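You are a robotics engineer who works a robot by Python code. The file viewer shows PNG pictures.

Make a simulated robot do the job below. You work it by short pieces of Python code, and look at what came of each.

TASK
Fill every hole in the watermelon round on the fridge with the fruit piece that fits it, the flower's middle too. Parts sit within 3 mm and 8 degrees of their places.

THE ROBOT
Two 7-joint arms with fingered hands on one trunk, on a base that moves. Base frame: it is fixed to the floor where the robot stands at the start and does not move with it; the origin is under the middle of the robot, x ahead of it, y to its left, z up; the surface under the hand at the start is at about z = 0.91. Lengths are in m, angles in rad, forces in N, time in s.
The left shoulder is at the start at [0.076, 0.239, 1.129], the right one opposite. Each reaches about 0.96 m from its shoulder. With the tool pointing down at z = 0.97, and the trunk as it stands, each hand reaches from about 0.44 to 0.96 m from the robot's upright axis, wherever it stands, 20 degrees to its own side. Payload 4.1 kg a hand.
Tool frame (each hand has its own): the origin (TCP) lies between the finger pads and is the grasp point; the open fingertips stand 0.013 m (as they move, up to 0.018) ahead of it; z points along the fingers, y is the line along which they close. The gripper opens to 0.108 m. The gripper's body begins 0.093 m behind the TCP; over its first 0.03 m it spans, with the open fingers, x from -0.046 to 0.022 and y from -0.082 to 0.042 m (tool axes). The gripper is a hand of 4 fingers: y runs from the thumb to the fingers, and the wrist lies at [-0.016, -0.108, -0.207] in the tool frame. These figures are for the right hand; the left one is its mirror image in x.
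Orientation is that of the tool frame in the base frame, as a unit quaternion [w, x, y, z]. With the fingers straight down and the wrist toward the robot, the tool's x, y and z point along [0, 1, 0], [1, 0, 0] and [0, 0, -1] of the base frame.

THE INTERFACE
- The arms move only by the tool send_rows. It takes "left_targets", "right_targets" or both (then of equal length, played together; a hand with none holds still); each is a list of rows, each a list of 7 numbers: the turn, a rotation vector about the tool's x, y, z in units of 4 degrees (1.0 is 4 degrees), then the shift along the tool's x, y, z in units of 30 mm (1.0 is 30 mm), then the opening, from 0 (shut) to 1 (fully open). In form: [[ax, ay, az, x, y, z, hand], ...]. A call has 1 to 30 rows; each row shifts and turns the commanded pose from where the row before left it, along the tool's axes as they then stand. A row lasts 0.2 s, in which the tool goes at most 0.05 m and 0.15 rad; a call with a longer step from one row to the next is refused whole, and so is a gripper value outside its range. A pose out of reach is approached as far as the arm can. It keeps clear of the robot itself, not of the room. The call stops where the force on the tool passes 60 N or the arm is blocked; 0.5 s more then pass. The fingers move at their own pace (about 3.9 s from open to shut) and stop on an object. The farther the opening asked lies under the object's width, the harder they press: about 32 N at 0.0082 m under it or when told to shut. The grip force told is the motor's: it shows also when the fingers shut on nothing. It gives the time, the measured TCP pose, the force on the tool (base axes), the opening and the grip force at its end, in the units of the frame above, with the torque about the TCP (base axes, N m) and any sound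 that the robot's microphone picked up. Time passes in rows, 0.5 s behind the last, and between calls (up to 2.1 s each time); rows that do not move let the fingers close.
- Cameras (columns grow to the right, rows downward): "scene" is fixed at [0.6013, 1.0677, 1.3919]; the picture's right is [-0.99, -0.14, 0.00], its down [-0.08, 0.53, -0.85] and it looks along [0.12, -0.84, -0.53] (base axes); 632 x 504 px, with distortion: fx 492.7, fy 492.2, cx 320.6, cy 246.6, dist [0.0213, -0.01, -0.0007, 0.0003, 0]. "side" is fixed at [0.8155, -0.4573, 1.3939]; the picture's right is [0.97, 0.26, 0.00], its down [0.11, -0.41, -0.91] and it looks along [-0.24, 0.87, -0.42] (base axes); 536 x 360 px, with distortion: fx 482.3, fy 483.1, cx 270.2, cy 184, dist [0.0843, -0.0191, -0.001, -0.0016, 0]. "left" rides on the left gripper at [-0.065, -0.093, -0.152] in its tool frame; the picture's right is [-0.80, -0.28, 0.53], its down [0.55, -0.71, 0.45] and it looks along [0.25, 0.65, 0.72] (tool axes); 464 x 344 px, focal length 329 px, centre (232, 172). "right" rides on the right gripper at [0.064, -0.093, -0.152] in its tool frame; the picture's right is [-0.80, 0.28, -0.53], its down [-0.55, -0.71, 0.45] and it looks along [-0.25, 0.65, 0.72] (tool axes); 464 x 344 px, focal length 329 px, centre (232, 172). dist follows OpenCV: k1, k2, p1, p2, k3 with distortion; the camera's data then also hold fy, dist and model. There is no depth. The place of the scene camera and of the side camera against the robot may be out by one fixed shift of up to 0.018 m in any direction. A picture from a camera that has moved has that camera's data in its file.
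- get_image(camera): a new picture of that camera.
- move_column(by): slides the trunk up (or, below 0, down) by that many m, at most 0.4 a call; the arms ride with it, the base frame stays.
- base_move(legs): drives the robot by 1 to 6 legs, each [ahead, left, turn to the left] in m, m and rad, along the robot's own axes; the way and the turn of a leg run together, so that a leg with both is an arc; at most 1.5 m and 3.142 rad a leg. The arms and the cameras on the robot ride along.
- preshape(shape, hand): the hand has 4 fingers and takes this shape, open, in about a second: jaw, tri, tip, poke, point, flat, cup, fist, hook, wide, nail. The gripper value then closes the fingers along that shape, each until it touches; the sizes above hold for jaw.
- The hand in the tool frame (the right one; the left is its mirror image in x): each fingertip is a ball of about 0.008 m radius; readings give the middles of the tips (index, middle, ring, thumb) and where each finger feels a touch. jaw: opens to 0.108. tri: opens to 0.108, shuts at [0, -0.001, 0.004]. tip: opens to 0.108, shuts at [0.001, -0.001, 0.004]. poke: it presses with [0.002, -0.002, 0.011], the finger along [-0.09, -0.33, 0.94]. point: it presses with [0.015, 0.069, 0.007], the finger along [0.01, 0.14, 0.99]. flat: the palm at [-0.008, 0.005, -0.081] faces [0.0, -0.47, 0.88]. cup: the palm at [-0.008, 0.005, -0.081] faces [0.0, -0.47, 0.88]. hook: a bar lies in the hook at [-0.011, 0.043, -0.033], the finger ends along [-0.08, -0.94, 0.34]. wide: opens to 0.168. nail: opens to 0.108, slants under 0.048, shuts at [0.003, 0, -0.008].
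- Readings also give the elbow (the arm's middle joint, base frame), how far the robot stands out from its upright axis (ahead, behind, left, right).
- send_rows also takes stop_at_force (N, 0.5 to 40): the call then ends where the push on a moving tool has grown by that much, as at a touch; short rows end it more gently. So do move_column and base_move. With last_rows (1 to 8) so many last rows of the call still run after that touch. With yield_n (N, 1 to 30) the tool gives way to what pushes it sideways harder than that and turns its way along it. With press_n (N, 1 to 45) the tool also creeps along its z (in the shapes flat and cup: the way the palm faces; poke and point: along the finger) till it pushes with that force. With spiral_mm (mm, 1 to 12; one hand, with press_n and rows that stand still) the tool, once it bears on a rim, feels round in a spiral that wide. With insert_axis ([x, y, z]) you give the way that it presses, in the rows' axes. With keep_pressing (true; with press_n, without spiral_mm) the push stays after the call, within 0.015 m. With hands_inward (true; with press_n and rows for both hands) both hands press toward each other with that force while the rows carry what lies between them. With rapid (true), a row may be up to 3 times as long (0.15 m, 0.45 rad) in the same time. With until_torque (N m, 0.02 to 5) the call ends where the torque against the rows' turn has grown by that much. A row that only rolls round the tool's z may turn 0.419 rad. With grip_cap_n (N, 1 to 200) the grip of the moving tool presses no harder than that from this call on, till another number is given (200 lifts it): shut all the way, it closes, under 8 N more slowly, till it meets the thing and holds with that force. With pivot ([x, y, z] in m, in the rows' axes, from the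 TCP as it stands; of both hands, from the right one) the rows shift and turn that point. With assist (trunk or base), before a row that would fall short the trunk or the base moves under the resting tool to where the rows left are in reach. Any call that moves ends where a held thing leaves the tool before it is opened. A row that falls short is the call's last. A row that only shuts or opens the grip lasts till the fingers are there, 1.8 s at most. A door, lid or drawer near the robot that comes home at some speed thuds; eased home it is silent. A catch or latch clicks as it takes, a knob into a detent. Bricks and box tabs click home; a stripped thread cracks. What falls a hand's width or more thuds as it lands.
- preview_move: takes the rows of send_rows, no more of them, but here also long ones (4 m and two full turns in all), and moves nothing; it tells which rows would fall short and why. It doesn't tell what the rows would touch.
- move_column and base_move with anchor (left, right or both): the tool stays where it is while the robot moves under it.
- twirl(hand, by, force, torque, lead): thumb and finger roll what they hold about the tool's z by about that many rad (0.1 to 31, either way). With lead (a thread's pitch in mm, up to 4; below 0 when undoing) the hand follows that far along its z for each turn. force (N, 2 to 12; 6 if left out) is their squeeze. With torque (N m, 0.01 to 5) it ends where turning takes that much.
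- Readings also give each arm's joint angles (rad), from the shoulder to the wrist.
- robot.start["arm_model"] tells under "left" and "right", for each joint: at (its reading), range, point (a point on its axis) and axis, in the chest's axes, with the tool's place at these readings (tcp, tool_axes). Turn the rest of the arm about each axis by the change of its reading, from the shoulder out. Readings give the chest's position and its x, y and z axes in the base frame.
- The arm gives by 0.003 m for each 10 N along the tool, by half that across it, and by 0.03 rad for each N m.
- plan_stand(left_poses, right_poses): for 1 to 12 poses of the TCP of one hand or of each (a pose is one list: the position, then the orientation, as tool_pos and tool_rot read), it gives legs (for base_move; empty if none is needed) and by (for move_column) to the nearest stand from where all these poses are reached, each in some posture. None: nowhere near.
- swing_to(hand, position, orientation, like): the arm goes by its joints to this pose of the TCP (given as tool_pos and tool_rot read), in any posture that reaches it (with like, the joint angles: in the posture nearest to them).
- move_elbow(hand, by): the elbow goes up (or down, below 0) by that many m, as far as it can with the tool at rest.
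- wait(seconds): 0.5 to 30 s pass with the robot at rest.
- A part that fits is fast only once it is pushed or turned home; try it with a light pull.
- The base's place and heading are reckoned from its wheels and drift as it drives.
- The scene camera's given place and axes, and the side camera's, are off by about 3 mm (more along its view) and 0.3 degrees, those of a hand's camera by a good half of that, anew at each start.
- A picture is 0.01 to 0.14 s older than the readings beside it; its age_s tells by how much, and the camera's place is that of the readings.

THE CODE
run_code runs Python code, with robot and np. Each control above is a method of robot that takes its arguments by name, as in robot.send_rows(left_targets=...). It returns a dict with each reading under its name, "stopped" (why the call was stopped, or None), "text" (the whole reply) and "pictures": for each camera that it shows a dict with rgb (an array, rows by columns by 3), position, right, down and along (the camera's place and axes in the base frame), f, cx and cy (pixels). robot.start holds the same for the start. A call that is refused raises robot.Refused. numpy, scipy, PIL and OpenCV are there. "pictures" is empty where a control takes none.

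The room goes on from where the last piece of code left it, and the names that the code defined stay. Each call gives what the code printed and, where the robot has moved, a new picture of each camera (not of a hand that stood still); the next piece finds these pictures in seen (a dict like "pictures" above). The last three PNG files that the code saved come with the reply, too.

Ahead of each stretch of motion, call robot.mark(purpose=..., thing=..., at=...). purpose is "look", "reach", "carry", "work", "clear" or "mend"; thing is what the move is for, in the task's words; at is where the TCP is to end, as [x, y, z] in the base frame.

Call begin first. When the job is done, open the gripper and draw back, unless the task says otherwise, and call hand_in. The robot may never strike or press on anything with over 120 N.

Request:
begin()

```text
The code runs in /workdir/runs/start0.
t: 0.0
left_tool_pos: [0.4913, 0.4629, 1.1195]
left_tool_rot: [0.0, 0.707, 0.707, -0.002]
left_force: [-0.1, 0.9, 0.1]
left_moment: [-0.01, -0.03, 0.0]
left_grip_width: 0.1074
left_grip_force: 0.1
left_shape: jaw
left_fingertips: [[-0.0088, 0.0612, 0.0042], [0.0093, 0.0618, 0.0045], [0.0281, 0.0615, 0.0003], [0.0074, -0.0608, 0.002]]
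left_joint angles: [0.274, 1.503, 0.379, 2.236, 1.484, -1.628, 0.707]
left_elbow: [0.1362, 0.6169, 1.1266]
right_tool_pos: [0.6584, -0.0667, 1.171]
right_tool_rot: [-0.001, 0.707, 0.707, -0.001]
right_force: [-0.9, -0.1, -0.6]
right_moment: [0.02, 0.0, -0.02]
right_grip_width: 0.1078
right_grip_force: 0.0
right_shape: jaw
right_fingertips: [[0.0089, 0.061, 0.0041], [-0.0101, 0.0618, 0.0036], [-0.028, 0.0617, -0.0006], [-0.007, -0.0609, 0.0023]]
right_joint angles: [1.688, 0.813, -0.906, 1.482, -1.922, 1.691, -2.194]
right_elbow: [0.4328, -0.3726, 1.2563]
trunk travel left (down, up): [-0.635, 0.305]
robot x, y, heading: [0.0016, 0.0008, -0.006]
stands out: [0.74, 0.289, 0.695, 0.452]
chest position: [0.0038, 0.0015, 1.1285]
chest axes: [[1.0, 0.0, -0.0037], [0.0, 1.0, -0.0015], [0.0037, 0.0015, 1.0]]
at 0 s; pictures: scene, right, left, side
```

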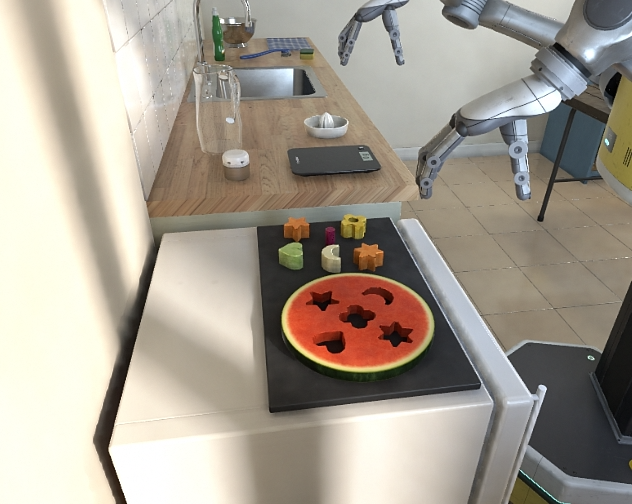

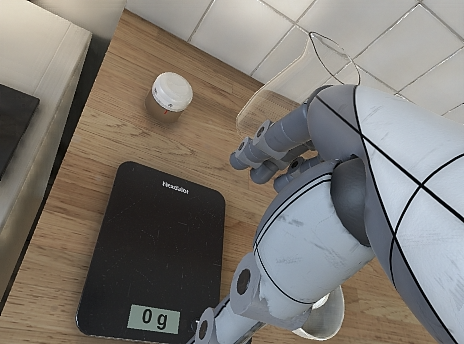

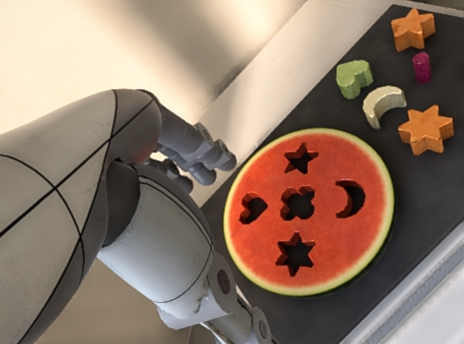

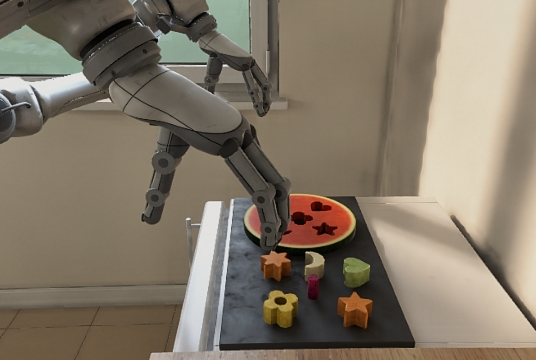

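```python
import cv2, json
from PIL import Image
S=robot.start
print(S.keys())
for k,v in S['pictures'].items():
    print(k,{a:(b if a!='rgb' else b.shape) for a,b in v.items()})
print(S['arm_model'])
def crop(pic,box,s,name):
    im=pic['rgb'] if isinstance(pic,dict) else pic
    x0,y0,x1,y1=box
    c=cv2.resize(np.ascontiguousarray(im[y0:y1,x0:x1]),None,fx=s,fy=s,interpolation=cv2.INTER_CUBIC)
    Image.fromarray(c).save(name); return c
P0=S['pictures']
crop(P0['scene'],(250,200,490,420),5,'a.png')
crop(P0['side'],(210,180,420,350),6,'b.png')
crop(P0['left'],(210,0,464,310),4,'c.png')
```

```text
dict_keys(['stopped', 'text', 't', 'left_tool_pos', 'left_tool_rot', 'left_force', 'left_moment', 'left_grip_width', 'left_grip_force', 'left_shape', 'left_fingertips', 'left_joint angles', 'left_elbow', 'right_tool_pos', 'right_tool_rot', 'right_force', 'right_moment', 'right_grip_width', 'right_grip_force', 'right_shape', 'right_fingertips', 'right_joint angles', 'right_elbow', 'trunk travel left (down, up)', 'robot x, y, heading', 'stands out', 'chest position', 'chest axes', 'pictures', 'arm_model'])
scene {'position': array([0.6013, 1.0677, 1.3919]), 'right': array([-0.9897, -0.1434,  0.    ]), 'down': array([-0.0763,  0.527 , -0.8465]), 'along': array([ 0.1214, -0.8377, -0.5325]), 'f': 492.7, 'cx': 320.6, 'cy': 246.6, 'fy': 492.2, 'dist': array([ 0.0213, -0.01  , -0.0007,  0.0003,  0.    ]), 'model': 'radial', 'age_s': 0.046, 'rgb': (504, 632, 3)}
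right {'position': array([ 0.5649, -0.0035,  1.3231]), 'right': array([ 0.2835, -0.7978,  0.5322]), 'down': array([-0.7066, -0.549 , -0.4466]), 'along': array([ 0.6484, -0.2495, -0.7192]), 'f': 328.8, 'cx': 232.0, 'cy': 172.0, 'age_s': 0.044, 'rgb': (344, 464, 3)}
left {'position': array([0.3996, 0.3983, 1.2724]), 'right': array([-0.2825, -0.7983, -0.5319]), 'down': array([-0.7069,  0.5481, -0.4471]), 'along': array([ 0.6485,  0.2497, -0.7191]), 'f': 328.8, 'cx': 232.0, 'cy': 172.0, 'age_s': 0.046, 'rgb': (344, 464, 3)}
side {'position': array([ 0.8155, -0.4573,  1.3939]), 'right': array([0.9657, 0.2598, 0.    ]), 'down': array([ 0.11  , -0.409 , -0.9059]), 'along': array([-0.2353,  0.8748, -0.4236]), 'f': 482.3, 'cx': 270.2, 'cy': 184.0, 'fy': 483.1, 'dist': array([ 0.0843, -0.0191, -0.001 , -0.0016,  0.    ]), 'model': 'radial', 'age_s': 0.077, 'rgb': (360, 536, 3)}
{'left': {'at': [0.27437, 1.50255, 0.37821, 2.23577, 1.48405, -1.62822, 0.70738], 'range': [[-1.15192, 2.96706], [-0.40143, 2.56563], [-2.56563, 2.56563], [0.03491, 2.51327], [-2.86234, 2.86234], [-2.00713, 2.00713], [-3.00197, 3.00197]], 'point': [[0.0659, 0.164, 0.0008], [0.0717, 0.2374, 0.0017], [0.083, 0.3515, -0.0045], [0.1344, 0.6164, 0.0001], [0.2124, 0.5715, 0.0638], [0.3737, 0.4752, 0.2029], [0.407, 0.4753, 0.1592]], 'axis': [[0.0011, -0.9549, -0.2969], [0.9617, -0.0804, 0.2622], [-0.0977, -0.9938, 0.0536], [0.5933, -0.1014, -0.7986], [-0.5685, 0.6496, -0.5048], [-0.5164, -0.7594, -0.3958], [-0.6067, -0.0017, 0.7949]], 'slides': [False, False, False, False, False, False, False], 'tcp': [0.4832, 0.4594, -0.0034], 'tool_axes': [[-0.0003, 1.0, 0.0019], [1.0, 0.0003, 0.0062], [0.0062, 0.002, -1.0]]}, 'right': {'at': [1.68826, 0.81402, -0.90635, 1.48091, -1.92073, 1.69157, -2.19318], 'range': [[-1.15192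, 2.96706], [-0.40143, 2.56563], [-2.56563, 2.56563], [0.03491, 2.51327], [-2.86234, 2.86234], [-2.00713, 2.00713], [-3.00197, 3.00197]], 'point': [[0.0659, -0.1673, 0.0003], [0.0874, -0.2338, 0.0235], [0.1866, -0.2843, 0.0517], [0.4279, -0.3754, 0.1309], [0.4951, -0.3065, 0.1848], [0.5398, -0.0875, 0.2534], [0.5731, -0.0874, 0.2097]], 'axis': [[-0.0011, -0.9558, 0.2941], [0.1208, -0.2921, -0.9487], [0.8639, -0.4398, 0.2454], [-0.3966, -0.2937, 0.8698], [0.3868, 0.8058, 0.4485], [-0.6461, 0.5838, -0.4917], [0.6066, 0.0018, -0.795]], 'slides': [False, False, False, False, False, False, False], 'tcp': [0.6492, -0.0709, 0.0472], 'tool_axes': [[-0.0003, 1.0, 0.0021], [1.0, 0.0003, 0.006], [0.006, 0.0021, -1.0]]}}
at 0 s; pictures: a.png, b.png, c.png
```

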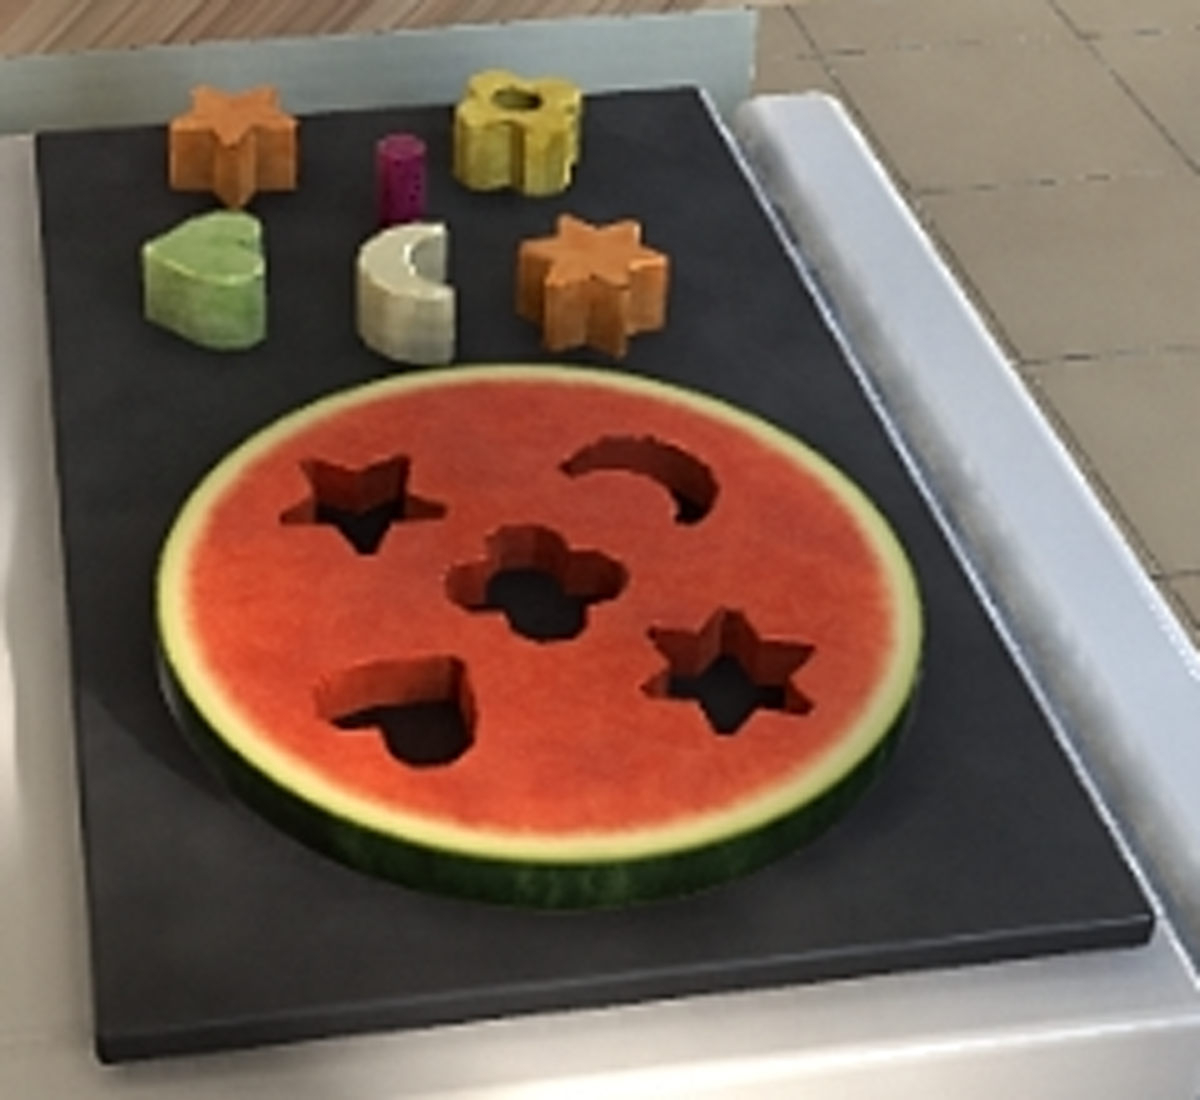

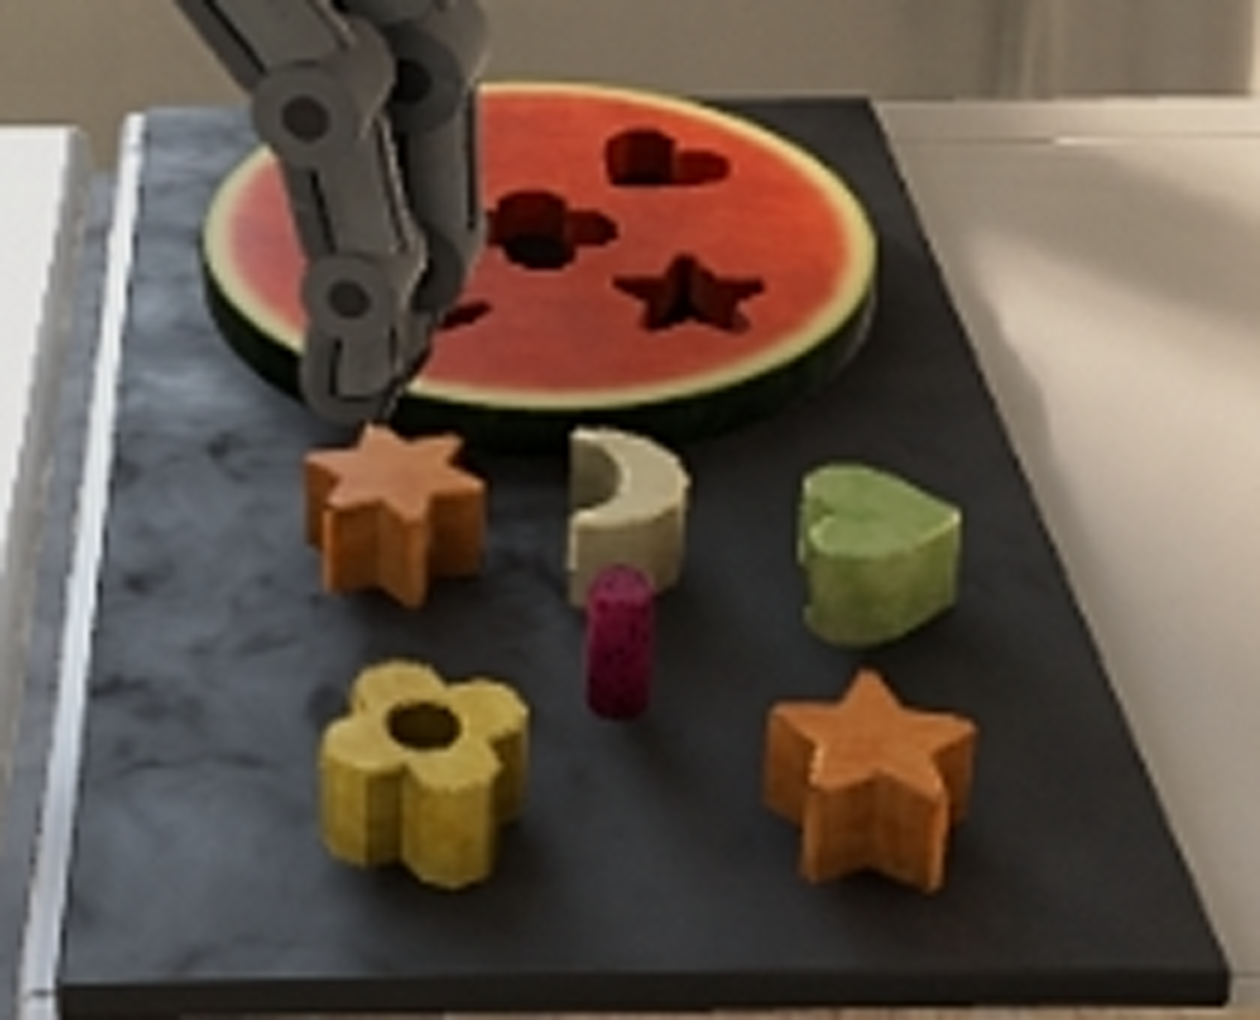

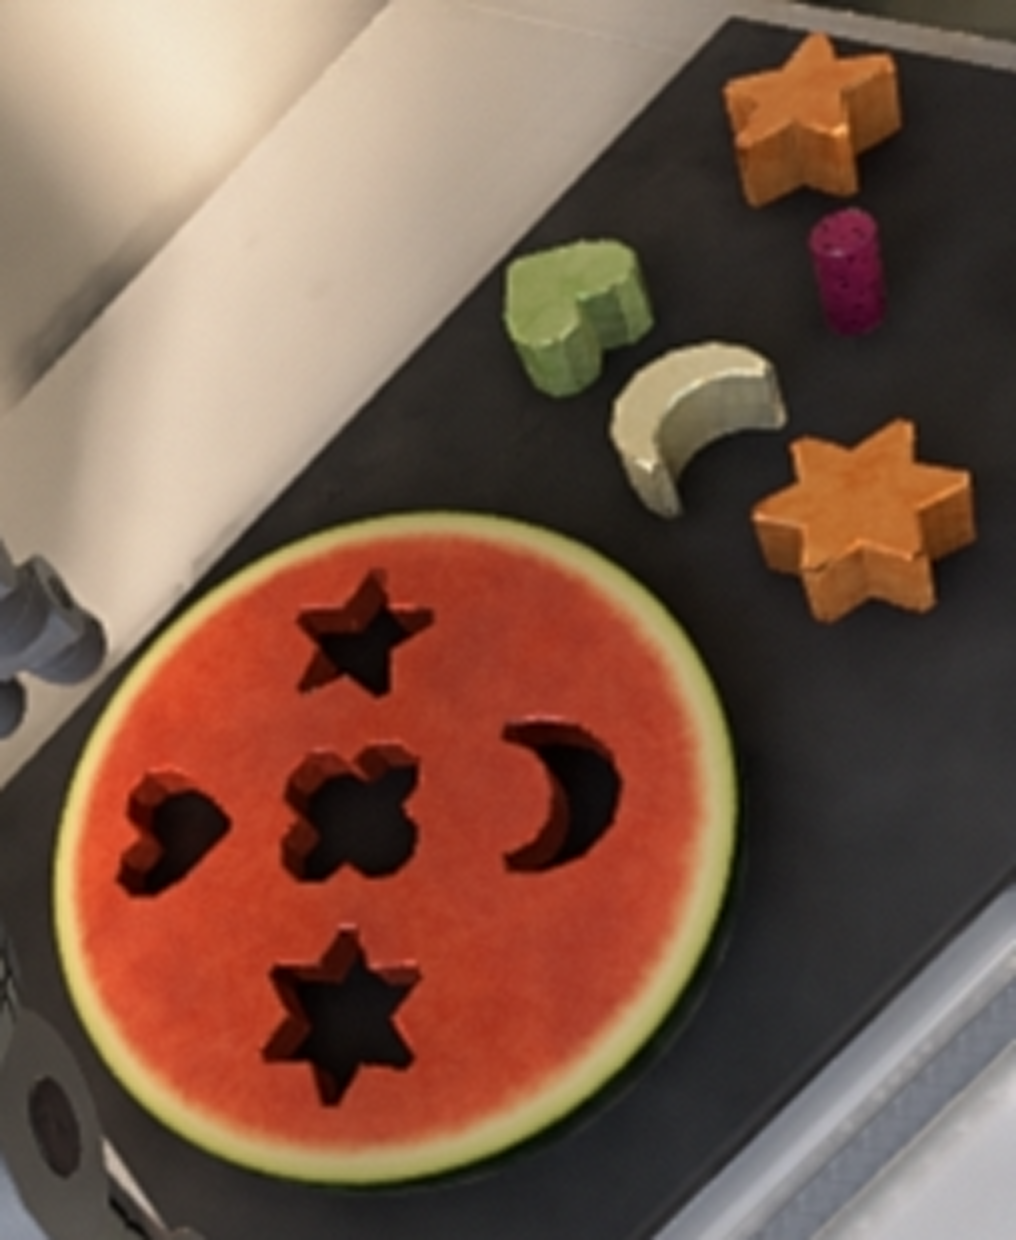

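```python
from scipy.spatial.transform import Rotation as Rot
from scipy.optimize import least_squares
def camR(c): 
    R=np.array([c['right'],c['down'],c['along']],float); U,_,Vt=np.linalg.svd(R); return U@Vt
def proj(c,P):
    P=np.atleast_2d(P); q=(P-c['position'])@camR(c).T
    x=q[:,0]/q[:,2]; y=q[:,1]/q[:,2]
    if 'dist' in c and c['dist'] is not None:
        k1,k2,p1,p2,k3=c['dist']; r2=x*x+y*y; k=1+k1*r2+k2*r2**2+k3*r2**3
        x,y=x*k+2*p1*x*y+p2*(r2+2*x*x), y*k+p1*(r2+2*y*y)+2*p2*x*y
    return np.c_[c['f']*x+c['cx'],c.get('fy',c['f'])*y+c['cy']]
def ray(c,uv):
    uv=np.atleast_2d(np.array(uv,float))
    K=np.array([[c['f'],0,c['cx']],[0,c.get('fy',c['f']),c['cy']],[0,0,1]])
    n=cv2.undistortPoints(uv.reshape(-1,1,2),K,np.array(c.get('dist',np.zeros(5)),float)).reshape(-1,2)
    d=np.c_[n,np.ones(len(n))]@camR(c); return d/np.linalg.norm(d,axis=1,keepdims=True)
def onz(c,uv,z):
    d=ray(c,uv); t=(z-c['position'][2])/d[:,2]; return c['position']+d*t[:,None]
def tri(obs):
    A=np.zeros((3,3));b=np.zeros(3)
    for c,uv in obs:
        d=ray(c,uv)[0];M=np.eye(3)-np.outer(d,d);A+=M;b+=M@c['position']
    p=np.linalg.solve(A,b); return p,[np.round(proj(c,p)[0]-uv,1) for c,uv in obs]
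def avgpic(cam,n=6):
    ims=[]
    for i in range(n):
        r=robot.get_image(camera=cam); p=r['pictures'][cam]; ims.append(p['rgb'].astype(float))
    p=dict(p); p['rgb']=np.clip(np.mean(ims,0)+.5,0,255).astype(np.uint8); p['sd']=np.std(ims,0).mean(); return p
A0={k:avgpic(k) for k in ['scene','side','left']}
print({k:(v['sd'],v['position']) for k,v in A0.items()})
sc=lambda x,y:np.array([250+x/5,200+y/5]); sd=lambda x,y:np.array([210+x/6,180+y/6]); lf=lambda x,y:np.array([210+x/4,y/4])
F={'peg top':(sc(401,146),sd(621,584),lf(843,233)),
'board c1':(sc(35,133),sd(1228,968),lf(730,17)),
'heart tip':(sc(143,251),sd(960,514),lf(507,270)),
'moon tip a':(sc(452,291),sd(574,432),lf(646,472)),
'moon tip b':(sc(444,225),sd(573,519),lf(772,368)),
'star5 hole tip':(sc(368,554),sd(686,254),lf(299,691)),
'star5 hole tip2':(sc(279,520),sd(765,288),lf(297,612)),
'star5 hole tip3':(sc(446,513),sd(613,284),lf(386,697)),
'star5 tip':(sc(233,143),sd(868,670),lf(737,145)),
}
for k,(a,b,c) in F.items():
    print(k,*tri([(P0['scene'],a),(P0['side'],b),(P0['left'],c)]))
    print('    ',tri([(P0['scene'],a),(P0['side'],b)])[0].round(4),tri([(P0['scene'],a),(P0['left'],c)])[0].round(4),tri([(P0['left'],c),(P0['side'],b)])[0].round(4))
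crop(A0['scene'],(250,200,490,420),5,'a.png')
crop(A0['side'],(210,180,420,350),6,'b.png')
crop(A0['left'],(210,0,464,310),4,'c.png')
```

```text
{'scene': (np.float64(0.6730085569451447), array([0.6013, 1.0677, 1.3919])), 'side': (np.float64(0.6632853312439773), array([ 0.8155, -0.4573,  1.3939])), 'left': (np.float64(6.099392538371054), array([0.3996, 0.3983, 1.2724]))}
peg top [0.70848468 0.22580296 0.89863143] [array([-2.2,  0.2]), array([-0.3, -1.7]), array([3.6, 1.2])]
     [0.707  0.2227 0.8973] [0.7048 0.2319 0.9053] [0.7115 0.2259 0.8973]
board c1 [0.87806695 0.16355006 0.85570077] [array([-2.4, -0. ]), array([-1.3, -1.7]), array([2.8, 0.4])]
     [0.8769 0.16   0.8547] [0.8713 0.1712 0.863 ] [0.8819 0.1643 0.8543]
heart tip [0.79759827 0.30307303 0.88846418] [array([-2.7,  0.7]), array([-1. , -2.1]), array([3.4, 0.2])]
     [0.7968 0.2975 0.8872] [0.7917 0.3091 0.8962] [0.8016 0.3049 0.8856]
moon tip a [0.67774398 0.31619567 0.8895951 ] [array([-2.3,  1.1]), array([ 0.1, -2.3]), array([4.5, 0.8])]
     [0.6764 0.3104 0.8882] [0.6743 0.3223 0.898 ] [0.6808 0.3177 0.8865]
moon tip b [0.68628257 0.2674392  0.88892669] [array([-2.3,  0.3]), array([-0.4, -1.6]), array([3.3, 1.1])]
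     [0.6849 0.2643 0.8877] [0.683  0.2726 0.8954] [0.6892 0.2678 0.8873]
star5 hole tip [0.6897016  0.45540978 0.87875803] [array([-2.8,  0.6]), array([-0.8, -1.6]), array([2.7, 0.8])]
     [0.6889 0.4516 0.877 ] [0.6865 0.458  0.8847] [0.6931 0.4576 0.8758]
star5 hole tip2 [0.72112458 0.44116653 0.87803341] [array([-2.6,  0.5]), array([-0.4, -1.9]), array([3.2, 1. ])]
     [0.7201 0.4368 0.8759] [0.7179 0.4445 0.8845] [0.7244 0.4431 0.8754]
star5 hole tip3 [0.66757453 0.42955019 0.87747454] [array([-2.9,  0.7]), array([-0.9, -1.6]), array([2.8, 0.8])]
     [0.6667 0.4257 0.8759] [0.6642 0.4325 0.8837] [0.6711 0.4316 0.8743]
star5 tip [0.77911271 0.218026   0.88929735] [array([-2.6,  0.3]), array([-0.9, -2. ]), array([3.7, 0.7])]
     [0.7778 0.2137 0.8881] [0.7734 0.2255 0.8972] [0.7829 0.2188 0.8874]
at 0 s; pictures: a.png, b.png, c.png
```

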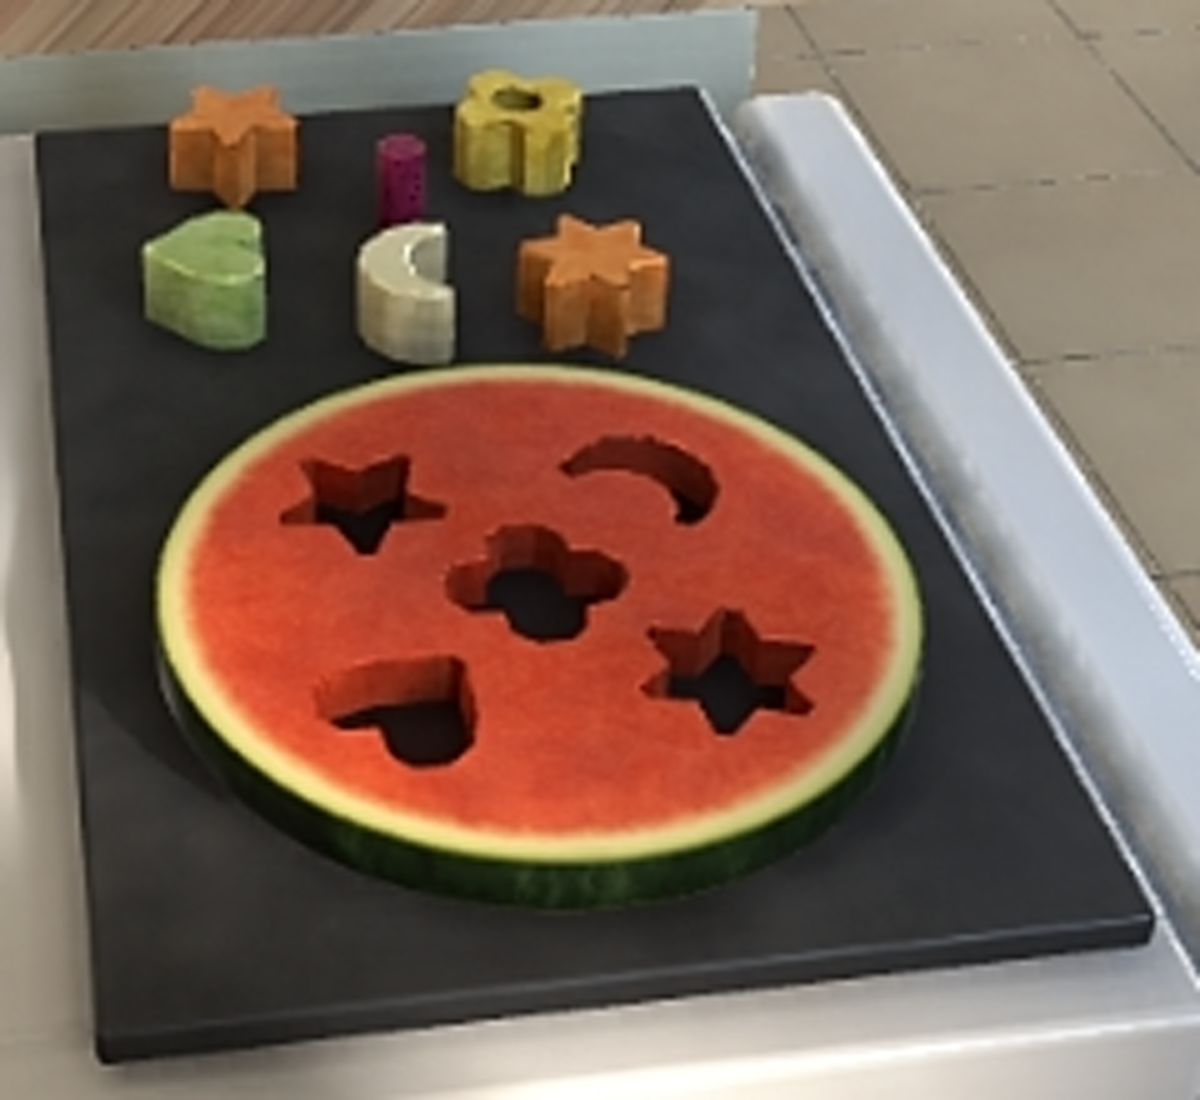

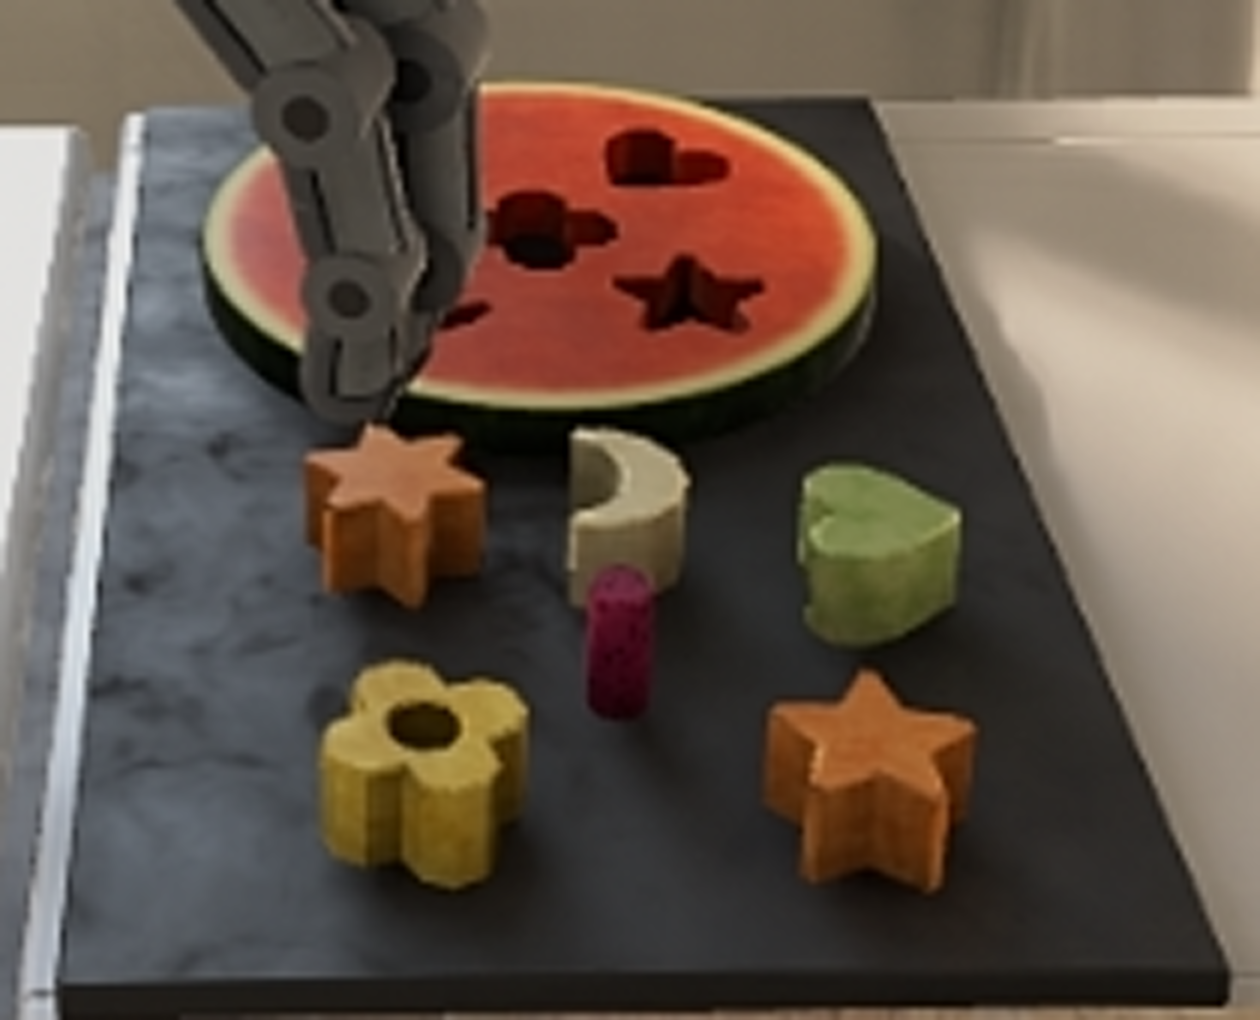

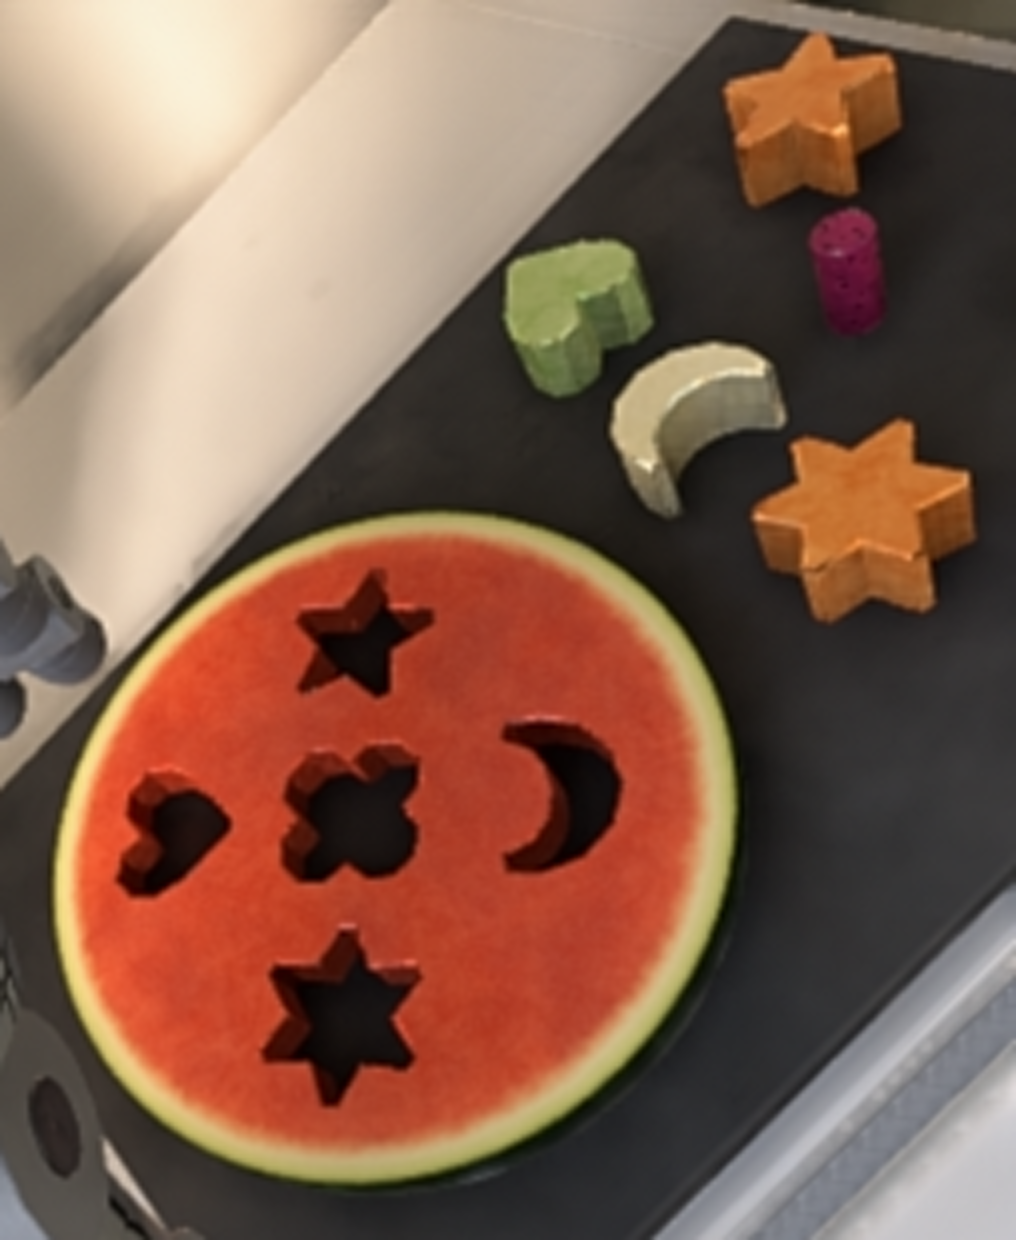

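```python
def ortho(c,z,xr,yr,res=0.0003,grid=0.02):
    # picture: up = +x, left = +y
    xs=np.arange(xr[1],xr[0],-res); ys=np.arange(yr[1],yr[0],-res)
    X,Y=np.meshgrid(xs,ys,indexing='ij')
    uv=proj(c,np.c_[X.ravel(),Y.ravel(),np.full(X.size,z)])-0.5
    im=cv2.remap(c['rgb'],uv[:,0].reshape(X.shape).astype(np.float32),uv[:,1].reshape(X.shape).astype(np.float32),cv2.INTER_CUBIC)
    if grid:
        for x in np.arange(np.ceil(xr[0]/grid)*grid,xr[1],grid):
            r=int(round((xr[1]-x)/res)); cv2.line(im,(0,r),(8,r),(0,255,255),1); cv2.putText(im,'%.2f'%x,(10,r+4),0,0.4,(0,255,255),1)
        for y in np.arange(np.ceil(yr[0]/grid)*grid,yr[1],grid):
            r=int(round((yr[1]-y)/res)); cv2.line(im,(r,0),(r,8),(0,255,255),1); cv2.putText(im,'%.2f'%y,(r-14,20),0,0.4,(0,255,255),1)
    return im
ims=[ortho(A0[k],0.889,(0.57,0.83),(0.15,0.35),0.0004) for k in ['scene','side','left']]
Image.fromarray(np.hstack(ims)).save('a.png')
ims=[ortho(A0[k],0.878,(0.51,0.77),(0.35,0.61),0.0004) for k in ['scene','left']]
Image.fromarray(np.hstack(ims)).save('b.png')
```

```text
at 0 s; pictures: a.png, b.png
```

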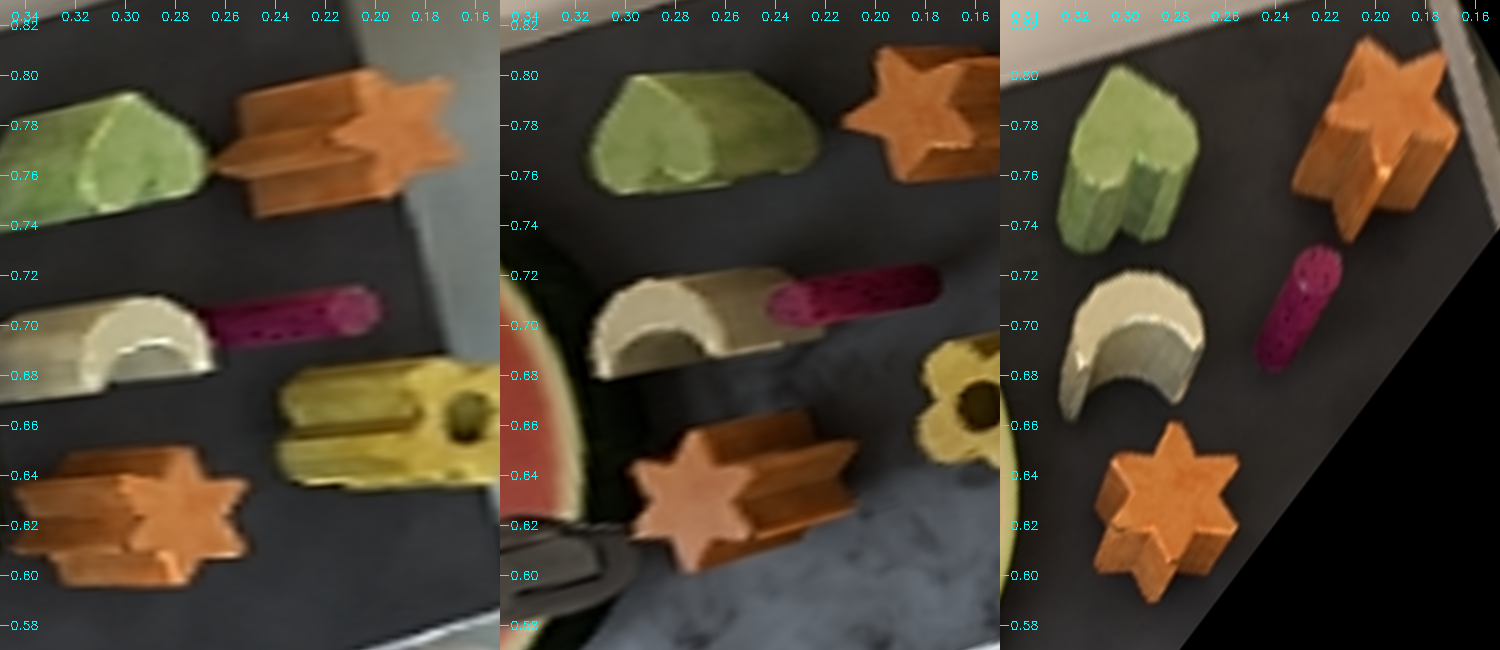

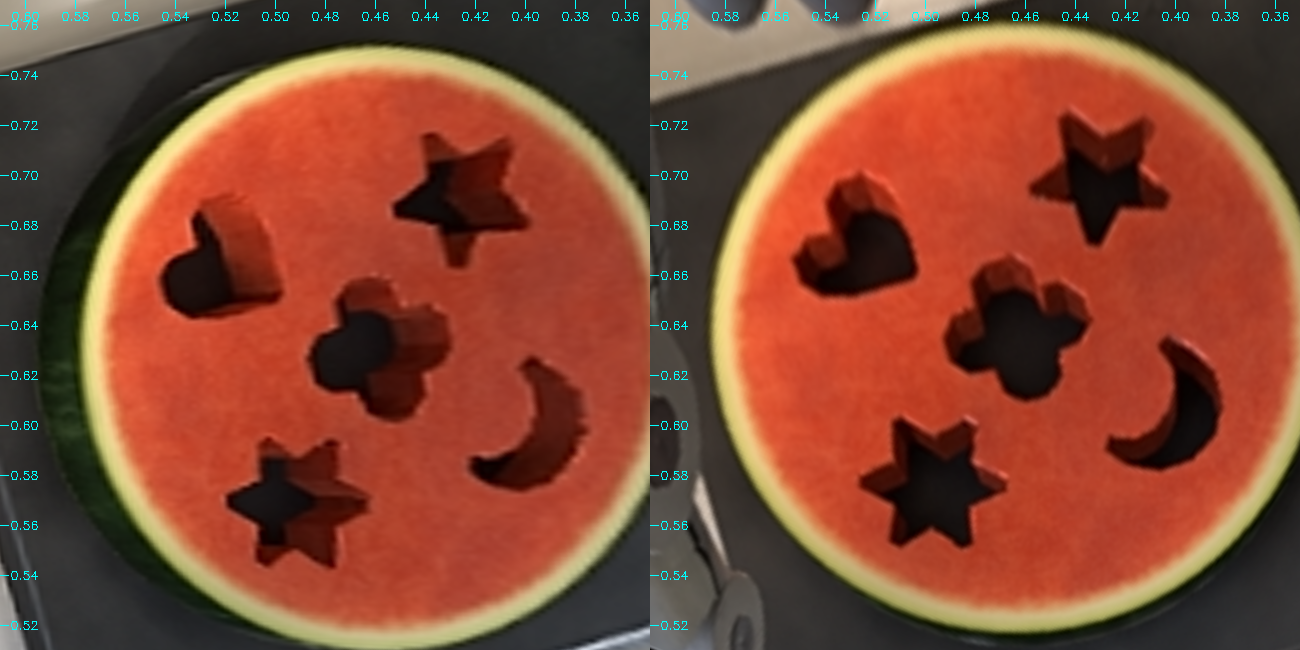

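```python
lib=r'''
import numpy as np, cv2
from scipy.ndimage import map_coordinates, gaussian_filter1d
from scipy.interpolate import CubicSpline
def seg(a,b,n,lo=0.0,hi=1.0):
    t=(lo+(hi-lo)*(np.arange(n)+.5)/n)[:,None]; a=np.array(a);b=np.array(b); d=(b-a)/np.linalg.norm(b-a)
    return a+(b-a)*t, np.tile([d[1],-d[0]],(n,1))
def arc(c,r,a0,a1,n):
    a=a0+(a1-a0)*(np.arange(n)+.5)/n; u=np.c_[np.cos(a),np.sin(a)]
    return np.array(c)+r*u, u*np.sign(a1-a0)
def cat(L,trim=1):
    P=np.vstack([l[0] for l in L]);N=np.vstack([l[1] for l in L])
    ok=np.concatenate([(np.arange(len(l[0]))>=trim)&(np.arange(len(l[0]))<len(l[0])-trim) for l in L])
    return P,N,ok
def outline(name,s):
    # mm, counter-clockwise, heading along +x
    if name in('star5','star6'):
        n=int(name[-1]);R,r=s
        V=[(R if i%2==0 else r)*np.array([np.cos(i*np.pi/n),np.sin(i*np.pi/n)]) for i in range(2*n)]
        return cat([seg(V[i],V[(i+1)%(2*n)],8,*((0.1,1) if i%2==0 else (0,0.9))) for i in range(2*n)])
    if name=='flower':
        b,a=s; h=np.pi/4+np.arcsin(min(1,b*np.sin(np.pi/4)/a))
        return cat([arc(b*np.array([np.cos(k*np.pi/2),np.sin(k*np.pi/2)]),a,k*np.pi/2-h,k*np.pi/2+h,20) for k in range(4)])
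    if name in('peg','bore','melon'):
        return cat([arc((0,0),s[0],0,2*np.pi,120 if name=='melon' else 32)],0)
    if name=='moon':
        R,r,d=s
        # origin: middle of the thick part
        t=R-(r-d); c=-(R-t/2)
        return cat([arc((c,0),R,-1.78,1.78,40),arc((c-d,0),r,1.27,-1.27,26)])
    if name=='heart':
        th=np.radians([0,25,50,75,100,120,140,155,168,180]); cs=CubicSpline(th,s)
        a=np.pi*(np.arange(40)+.5)/40; r=cs(a);dr=cs(a,1);u=np.c_[np.cos(a),np.sin(a)];v=np.c_[-np.sin(a),np.cos(a)]
        P=u*r[:,None];N=u*r[:,None]-v*dr[:,None];N/=np.linalg.norm(N,axis=1,keepdims=True)
        return cat([(P,N),((P*[1,-1])[::-1],(N*[1,-1])[::-1])])
def inpoly(poly,pts):
    x=pts[:,0][:,None];y=pts[:,1][:,None];a=poly;b=np.roll(poly,-1,0)
    c=((a[:,1]>y)!=(b[:,1]>y))&(x<(b[:,0]-a[:,0])*(y-a[:,1])/(b[:,1]-a[:,1]+1e-12)+a[:,0])
    return c.sum(1)%2==1
def edgefind(img,uv,nv,rng):
    ts=np.arange(-rng-1.5,rng+1.51,0.25)
    pts=uv[:,None,:]+ts[None,:,None]*nv[:,None,:]-0.5
    prof=np.stack([map_coordinates(img[...,k],[pts[...,1],pts[...,0]],order=1,mode='nearest') for k in range(3)],-1)
    g=np.linalg.norm(gaussian_filter1d(prof,2.2,axis=1,order=1),axis=2)*4
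    w=np.exp(-0.5*(ts/(rng*0.9))**2)*(abs(ts)<=rng)
    i=np.clip(np.argmax(g*w*((g>=np.roll(g,1,1))&(g>=np.roll(g,-1,1))),1),1,len(ts)-2);k=np.arange(len(uv))
    a,b,c=g[k,i-1],g[k,i],g[k,i+1]; t=ts[i]+0.25*np.clip(0.5*(a-c)/(a-2*b+c-1e-9),-1,1)
    ok=(abs(t)<rng)
    cin=prof[k,np.clip(i-6,0,None)];cout=prof[k,np.clip(i+6,None,len(ts)-1)]
    return uv+t[:,None]*nv,b*ok,cin,cout
'''
exec(lib)
def rot2(a): return np.array([[np.cos(a),-np.sin(a)],[np.sin(a),np.cos(a)]])
M=dict(
 s_star5=[29.,13.5],s_star6=[30.,16.],s_flower=[15.5,12.],s_moon=[26.,22.,15.],s_heart=[25.,20.5,19.5,21,24.5,26.5,25.5,22,16,9],s_peg=[9.5],s_bore=[10.3],s_melon=[121.],
 p_star5=[781.,192.,99.],p_star6=[628.,277.,0.],p_flower=[666.,164.,55.],p_moon=[706.,295.,9.5],p_heart=[773.,297.,12.],p_peg=[708.5,225.8,0],
 h_star5=[696.,428.,104.],h_star6=[573.,495.,90.],h_flower=[635.,461.,15.],h_moon=[594.,393.,-119.],h_heart=[668.,523.,-119.],h_melon=[635.,461.,0],
 z=[856.,878.,889.,898.6],c=[1.0],
 cam_scene=[3.,3,0,0,0,0],cam_side=[-2.,3,0,0,0,0],cam_left=[0.,0,0,0,0,0])
M={k:np.array(v,float) for k,v in M.items()}
names=['star5','star6','flower','moon','heart']
def adj(V,M):
    c=dict(V['pic']); R=camR(c); d=M['cam_'+V['cam']]
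    if V['cam']=='left':
        pos=c['position']+R.T@d[:3]/1000; R=Rot.from_rotvec(np.radians(d[3:])).as_matrix()@R
        e=M.get('v_'+V['id'])
        if e is not None: pos=pos+e[:3]/1000; R=R@Rot.from_rotvec(np.radians(e[3:])).as_matrix().T
    else:
        pos=c['position']+d[:3]/1000; R=Rot.from_rotvec(np.radians(d[3:])).as_matrix()@R
    c['position']=pos;c['right'],c['down'],c['along']=R; return c
# first camera alignment from the hand-picked corners
VS=[dict(id='sc0',cam='scene',pic=A0['scene']),dict(id='sd0',cam='side',pic=A0['side']),dict(id='l0',cam='left',pic=A0['left'])]
keys=list(F)
def f(x):
    m=dict(M);m['cam_scene']=x[:6];m['cam_side']=x[6:12];m['cam_left']=x[12:18];P=x[18:].reshape(-1,3)
    r=[(proj(adj(V,m),P)-np.array([F[k][i] for k in keys])).ravel()/0.4 for i,V in enumerate(VS)]
    return np.concatenate(r+[x[:18]/np.array([8,8,8,.3,.3,.3]*2+[1.7]*3+[.2]*3)])
x0=np.r_[np.zeros(18),np.concatenate([tri([(VS[i]['pic'],F[k][i]) for i in range(3)])[0] for k in keys])]
s=least_squares(f,x0,x_scale='jac');print(s.x[:18].round(2).reshape(3,6),s.cost);print(dict(zip(keys,s.x[18:].reshape(-1,3).round(4).tolist())))
```

```text
[[ 5.79  6.52  1.48 -0.12  0.04 -0.05]
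 [ 1.21  7.54  0.72 -0.14  0.03 -0.08]
 [ 0.65 -0.08 -0.29 -0.02  0.01 -0.02]] 12.252006511198543
{'peg top': [0.7106, 0.2282, 0.9017], 'board c1': [0.8797, 0.1667, 0.8589], 'heart tip': [0.7998, 0.3058, 0.891], 'moon tip a': [0.6801, 0.319, 0.8924], 'moon tip b': [0.6884, 0.2697, 0.8919], 'star5 hole tip': [0.6922, 0.4576, 0.8808], 'star5 hole tip2': [0.7238, 0.4436, 0.8803], 'star5 hole tip3': [0.6699, 0.4317, 0.8797], 'star5 tip': [0.7812, 0.2208, 0.8922]}
at 0 s; pictures: none, as the robot has not moved
```

```python
M['cam_scene']=s.x[:6].copy();M['cam_side']=s.x[6:12].copy();M['cam_left']=s.x[12:18].copy()
for k in M:
    if k[:2] in('p_','h_'): M[k][:2]+=[2.2,2.6]
M['z']+=2.8
def geom(M,key):
    # key=(kind,name,level) -> points (m), outward normals, ok
    kind,name,lev=key
    P,N,ok=outline(name,M['s_'+name]); pose=M[kind+'_'+('flower' if name=='bore' else name)]
    if kind=='h' and name!='melon': P=P+N*M['c'][0]
    R=rot2(np.radians(pose[2]));P=P@R.T+pose[:2];N=N@R.T
    z=M['z'][0] if lev=='bot' else (M['z'][1] if kind=='h' else M['z'][3 if name=='peg' else 2])
    return np.c_[P,np.full(len(P),z)]/1000,np.c_[N,np.zeros(len(N))],ok
def occl(M,V,c,P,skip=None):
    o=np.zeros(len(P),bool); C=c['position']
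    for kind,name in V.get('pieces',[('p',n) for n in names+['peg']])+[('h','melon')]:
        if name=='melon' and skip=='melon': continue
        Q,N,_=geom(M,(kind,name,'top')); zt=Q[0,2]; Q=Q+N*(0.002 if (kind,name)!=skip else -0.0003)
        for z in np.linspace(P[0,2]+0.002,zt,8):
            if z<=P[0,2]+0.001 or z>zt+1e-9: continue
            X=P+(C-P)*((z-P[:,2])/(C[2]-P[:,2]))[:,None]; o|=inpoly(Q[:,:2],X[:,:2])
    return o
def collect(M,V,rng):
    c=adj(V,M);img=V['pic']['rgb'].astype(float);H,W=img.shape[:2];out=[]
    pcs=V.get('pieces',[('p',n) for n in names+['peg']])
    ks=[(k,n,l) for k,n in pcs for l in(('top','bot') if k=='p' else ('top',))]+[(k,'bore','top') for k,n in pcs if n=='flower']+[('h',n,l) for n in V.get('holes',names) for l in('top','bot')]+[('h','melon','top')]
    for key in ks:
        if key[:2] in V.get('skip',[]): continue
        P,N,ok=geom(M,key); ok=ok.copy(); d=c['position']-P; dn=d/np.linalg.norm(d,axis=1,keepdims=True); face=(dn*N).sum(1)
        if key[2]=='bot':
            if key[0]!='h': ok&=face>0.15
            else:
                Q,_,_=geom(M,(key[0],key[1],'top')); X=P+d*((Q[0,2]-P[:,2])/d[:,2])[:,None]
                ok&=(face<-0.2)&inpoly((Q-N*0.002)[:,:2],X[:,:2])
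        elif key[1]!='melon':
            # leave out edges beside a wall that is seen nearly edge-on
            sg=1 if (key[0]!='h' and key[1]!='bore') else -1
            wpx=sg*face*0.025*c['f']/np.linalg.norm(d,axis=1); ok&=~((wpx>0.2)&(wpx<3))
        ok&=~occl(M,V,c,P,'melon' if key[0]!='p' else key[:2])
        uv=proj(c,P);T=np.c_[-N[:,1],N[:,0],N[:,2]];t=proj(c,P+T*1e-4)-uv;t/=np.linalg.norm(t,axis=1,keepdims=True);nv=np.c_[t[:,1],-t[:,0]]
        ok&=(uv[:,0]>4)&(uv[:,0]<W-4)&(uv[:,1]>4)&(uv[:,1]<H-4)
        for m in V.get('mask',[]): ok&=~inpoly(np.array(m,float),uv)
        idx=np.where(ok)[0]
        if len(idx)==0: continue
        e,g,_,_=edgefind(img,uv[idx],nv[idx],rng); k=g>7
        if k.any(): out.append((key,idx[k],e[k],nv[idx][k],np.clip(g[k]/30,0.3,1)))
    return out
SIG={'cam_scene':[8,8,8,.3,.3,.3],'cam_side':[8,8,8,.3,.3,.3],'cam_left':[1.7,1.7,2.5,.2,.2,.2]}
def fit(M,VS,free,rngs=(3,2,1.5)):
    M={k:v.copy() for k,v in M.items()}
    for rng in rngs:
        obs=[collect(M,V,rng*V.get('rs',1)) for V in VS]; x0=np.concatenate([M[k] for k in free]); 
        def un(x):
            m=dict(M);i=0
            for k in free: m[k]=x[i:i+len(M[k])];i+=len(M[k])
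            return m
        def f(x,split=False):
            m=un(x);G={};r=[]
            for V,ob in zip(VS,obs):
                c=adj(V,m)
                for o in ob:
                    if o[0] not in G: G[o[0]]=geom(m,o[0])[0]
                P=np.vstack([G[o[0]][o[1]] for o in ob]);E=np.vstack([o[2] for o in ob]);Nv=np.vstack([o[3] for o in ob]);w=np.concatenate([o[4] for o in ob])
                e=((proj(c,P)-E)*Nv).sum(1)
                if split: r.append(e); continue
                e=e/0.4; r.append(0.5*w*np.sign(e)*np.sqrt(2*np.log1p(e*e/2)))
            if split: return r
            for k in free:
                if k in SIG: r.append(m[k]/SIG[k])
                elif k[:2]=='v_': r.append(m[k]/np.array([.4,.4,.4,.1,.1,.1]))
                else: r.append((m[k]-M[k])/5)
            return np.concatenate(r)
        s=least_squares(f,x0,x_scale='jac',max_nfev=12);M=un(s.x)
    print({V['id']:(len(e),round(float(np.median(abs(e))),2)) for V,e in zip(VS,f(s.x,True))})
    return M
def overlay(M,V,box,sc_,name,rng=1.5):
    x0,y0,x1,y1=box;im=cv2.resize(np.ascontiguousarray(V['pic']['rgb'][y0:y1,x0:x1]),None,fx=sc_,fy=sc_,interpolation=cv2.INTER_CUBIC);c=adj(V,M)
    for key,idx,e,nv,w in collect(M,V,rng):
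        P=geom(M,key)[0]
        for p in (proj(c,P if key[2]=='top' else P[idx])-[x0,y0])*sc_: cv2.circle(im,(int(p[0]),int(p[1])),1,(0,255,255),-1)
    if name: Image.fromarray(im).save(name)
    return im
def show(M,ks=None):
    for k in ks or M: print(k,M[k].round(2).tolist())
import time;t0=time.time()
M1=fit(M,VS,list(M),(3,2.5,2,1.5));print(time.time()-t0);show(M1)
overlay(M1,VS[0],(265,205,445,385),6,'a.png');overlay(M1,VS[1],(235,185,385,335),7,'b.png');overlay(M1,VS[2],(210,0,464,310),4,'c.png')
```

```text
{'sc0': (998, 0.14), 'sd0': (901, 0.16), 'l0': (909, 0.15)}
12.363449335098267
s_star5 [33.18, 15.26]
s_star6 [32.31, 17.21]
s_flower [16.49, 12.48]
s_moon [25.91, 21.48, 15.12]
s_heart [26.86, 20.54, 19.24, 21.35, 25.27, 27.3, 26.13, 21.9, 15.46, 7.92]
s_peg [9.48]
s_bore [10.04]
s_melon [120.9]
p_star5 [785.98, 192.68, 98.72]
p_star6 [630.84, 280.49, -1.24]
p_flower [669.08, 165.33, 39.14]
p_moon [708.77, 297.22, 9.48]
p_heart [776.02, 297.41, 11.89]
p_peg [711.16, 227.94, -0.0]
h_star5 [698.79, 428.84, 102.51]
h_star6 [575.89, 495.7, 88.64]
h_flower [637.42, 462.25, 16.59]
h_moon [599.88, 392.99, -118.14]
h_heart [671.07, 524.63, -118.54]
h_melon [637.62, 462.06, -0.14]
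z [862.72, 881.24, 892.67, 902.73]
c [0.48]
cam_scene [5.75, 8.49, 1.03, -0.33, 0.05, -0.05]
cam_side [1.21, 10.25, 0.99, -0.04, 0.05, -0.01]
cam_left [0.72, 0.05, -0.83, -0.14, 0.06, 0.0]
at 0 s; pictures: a.png, b.png, c.png
```

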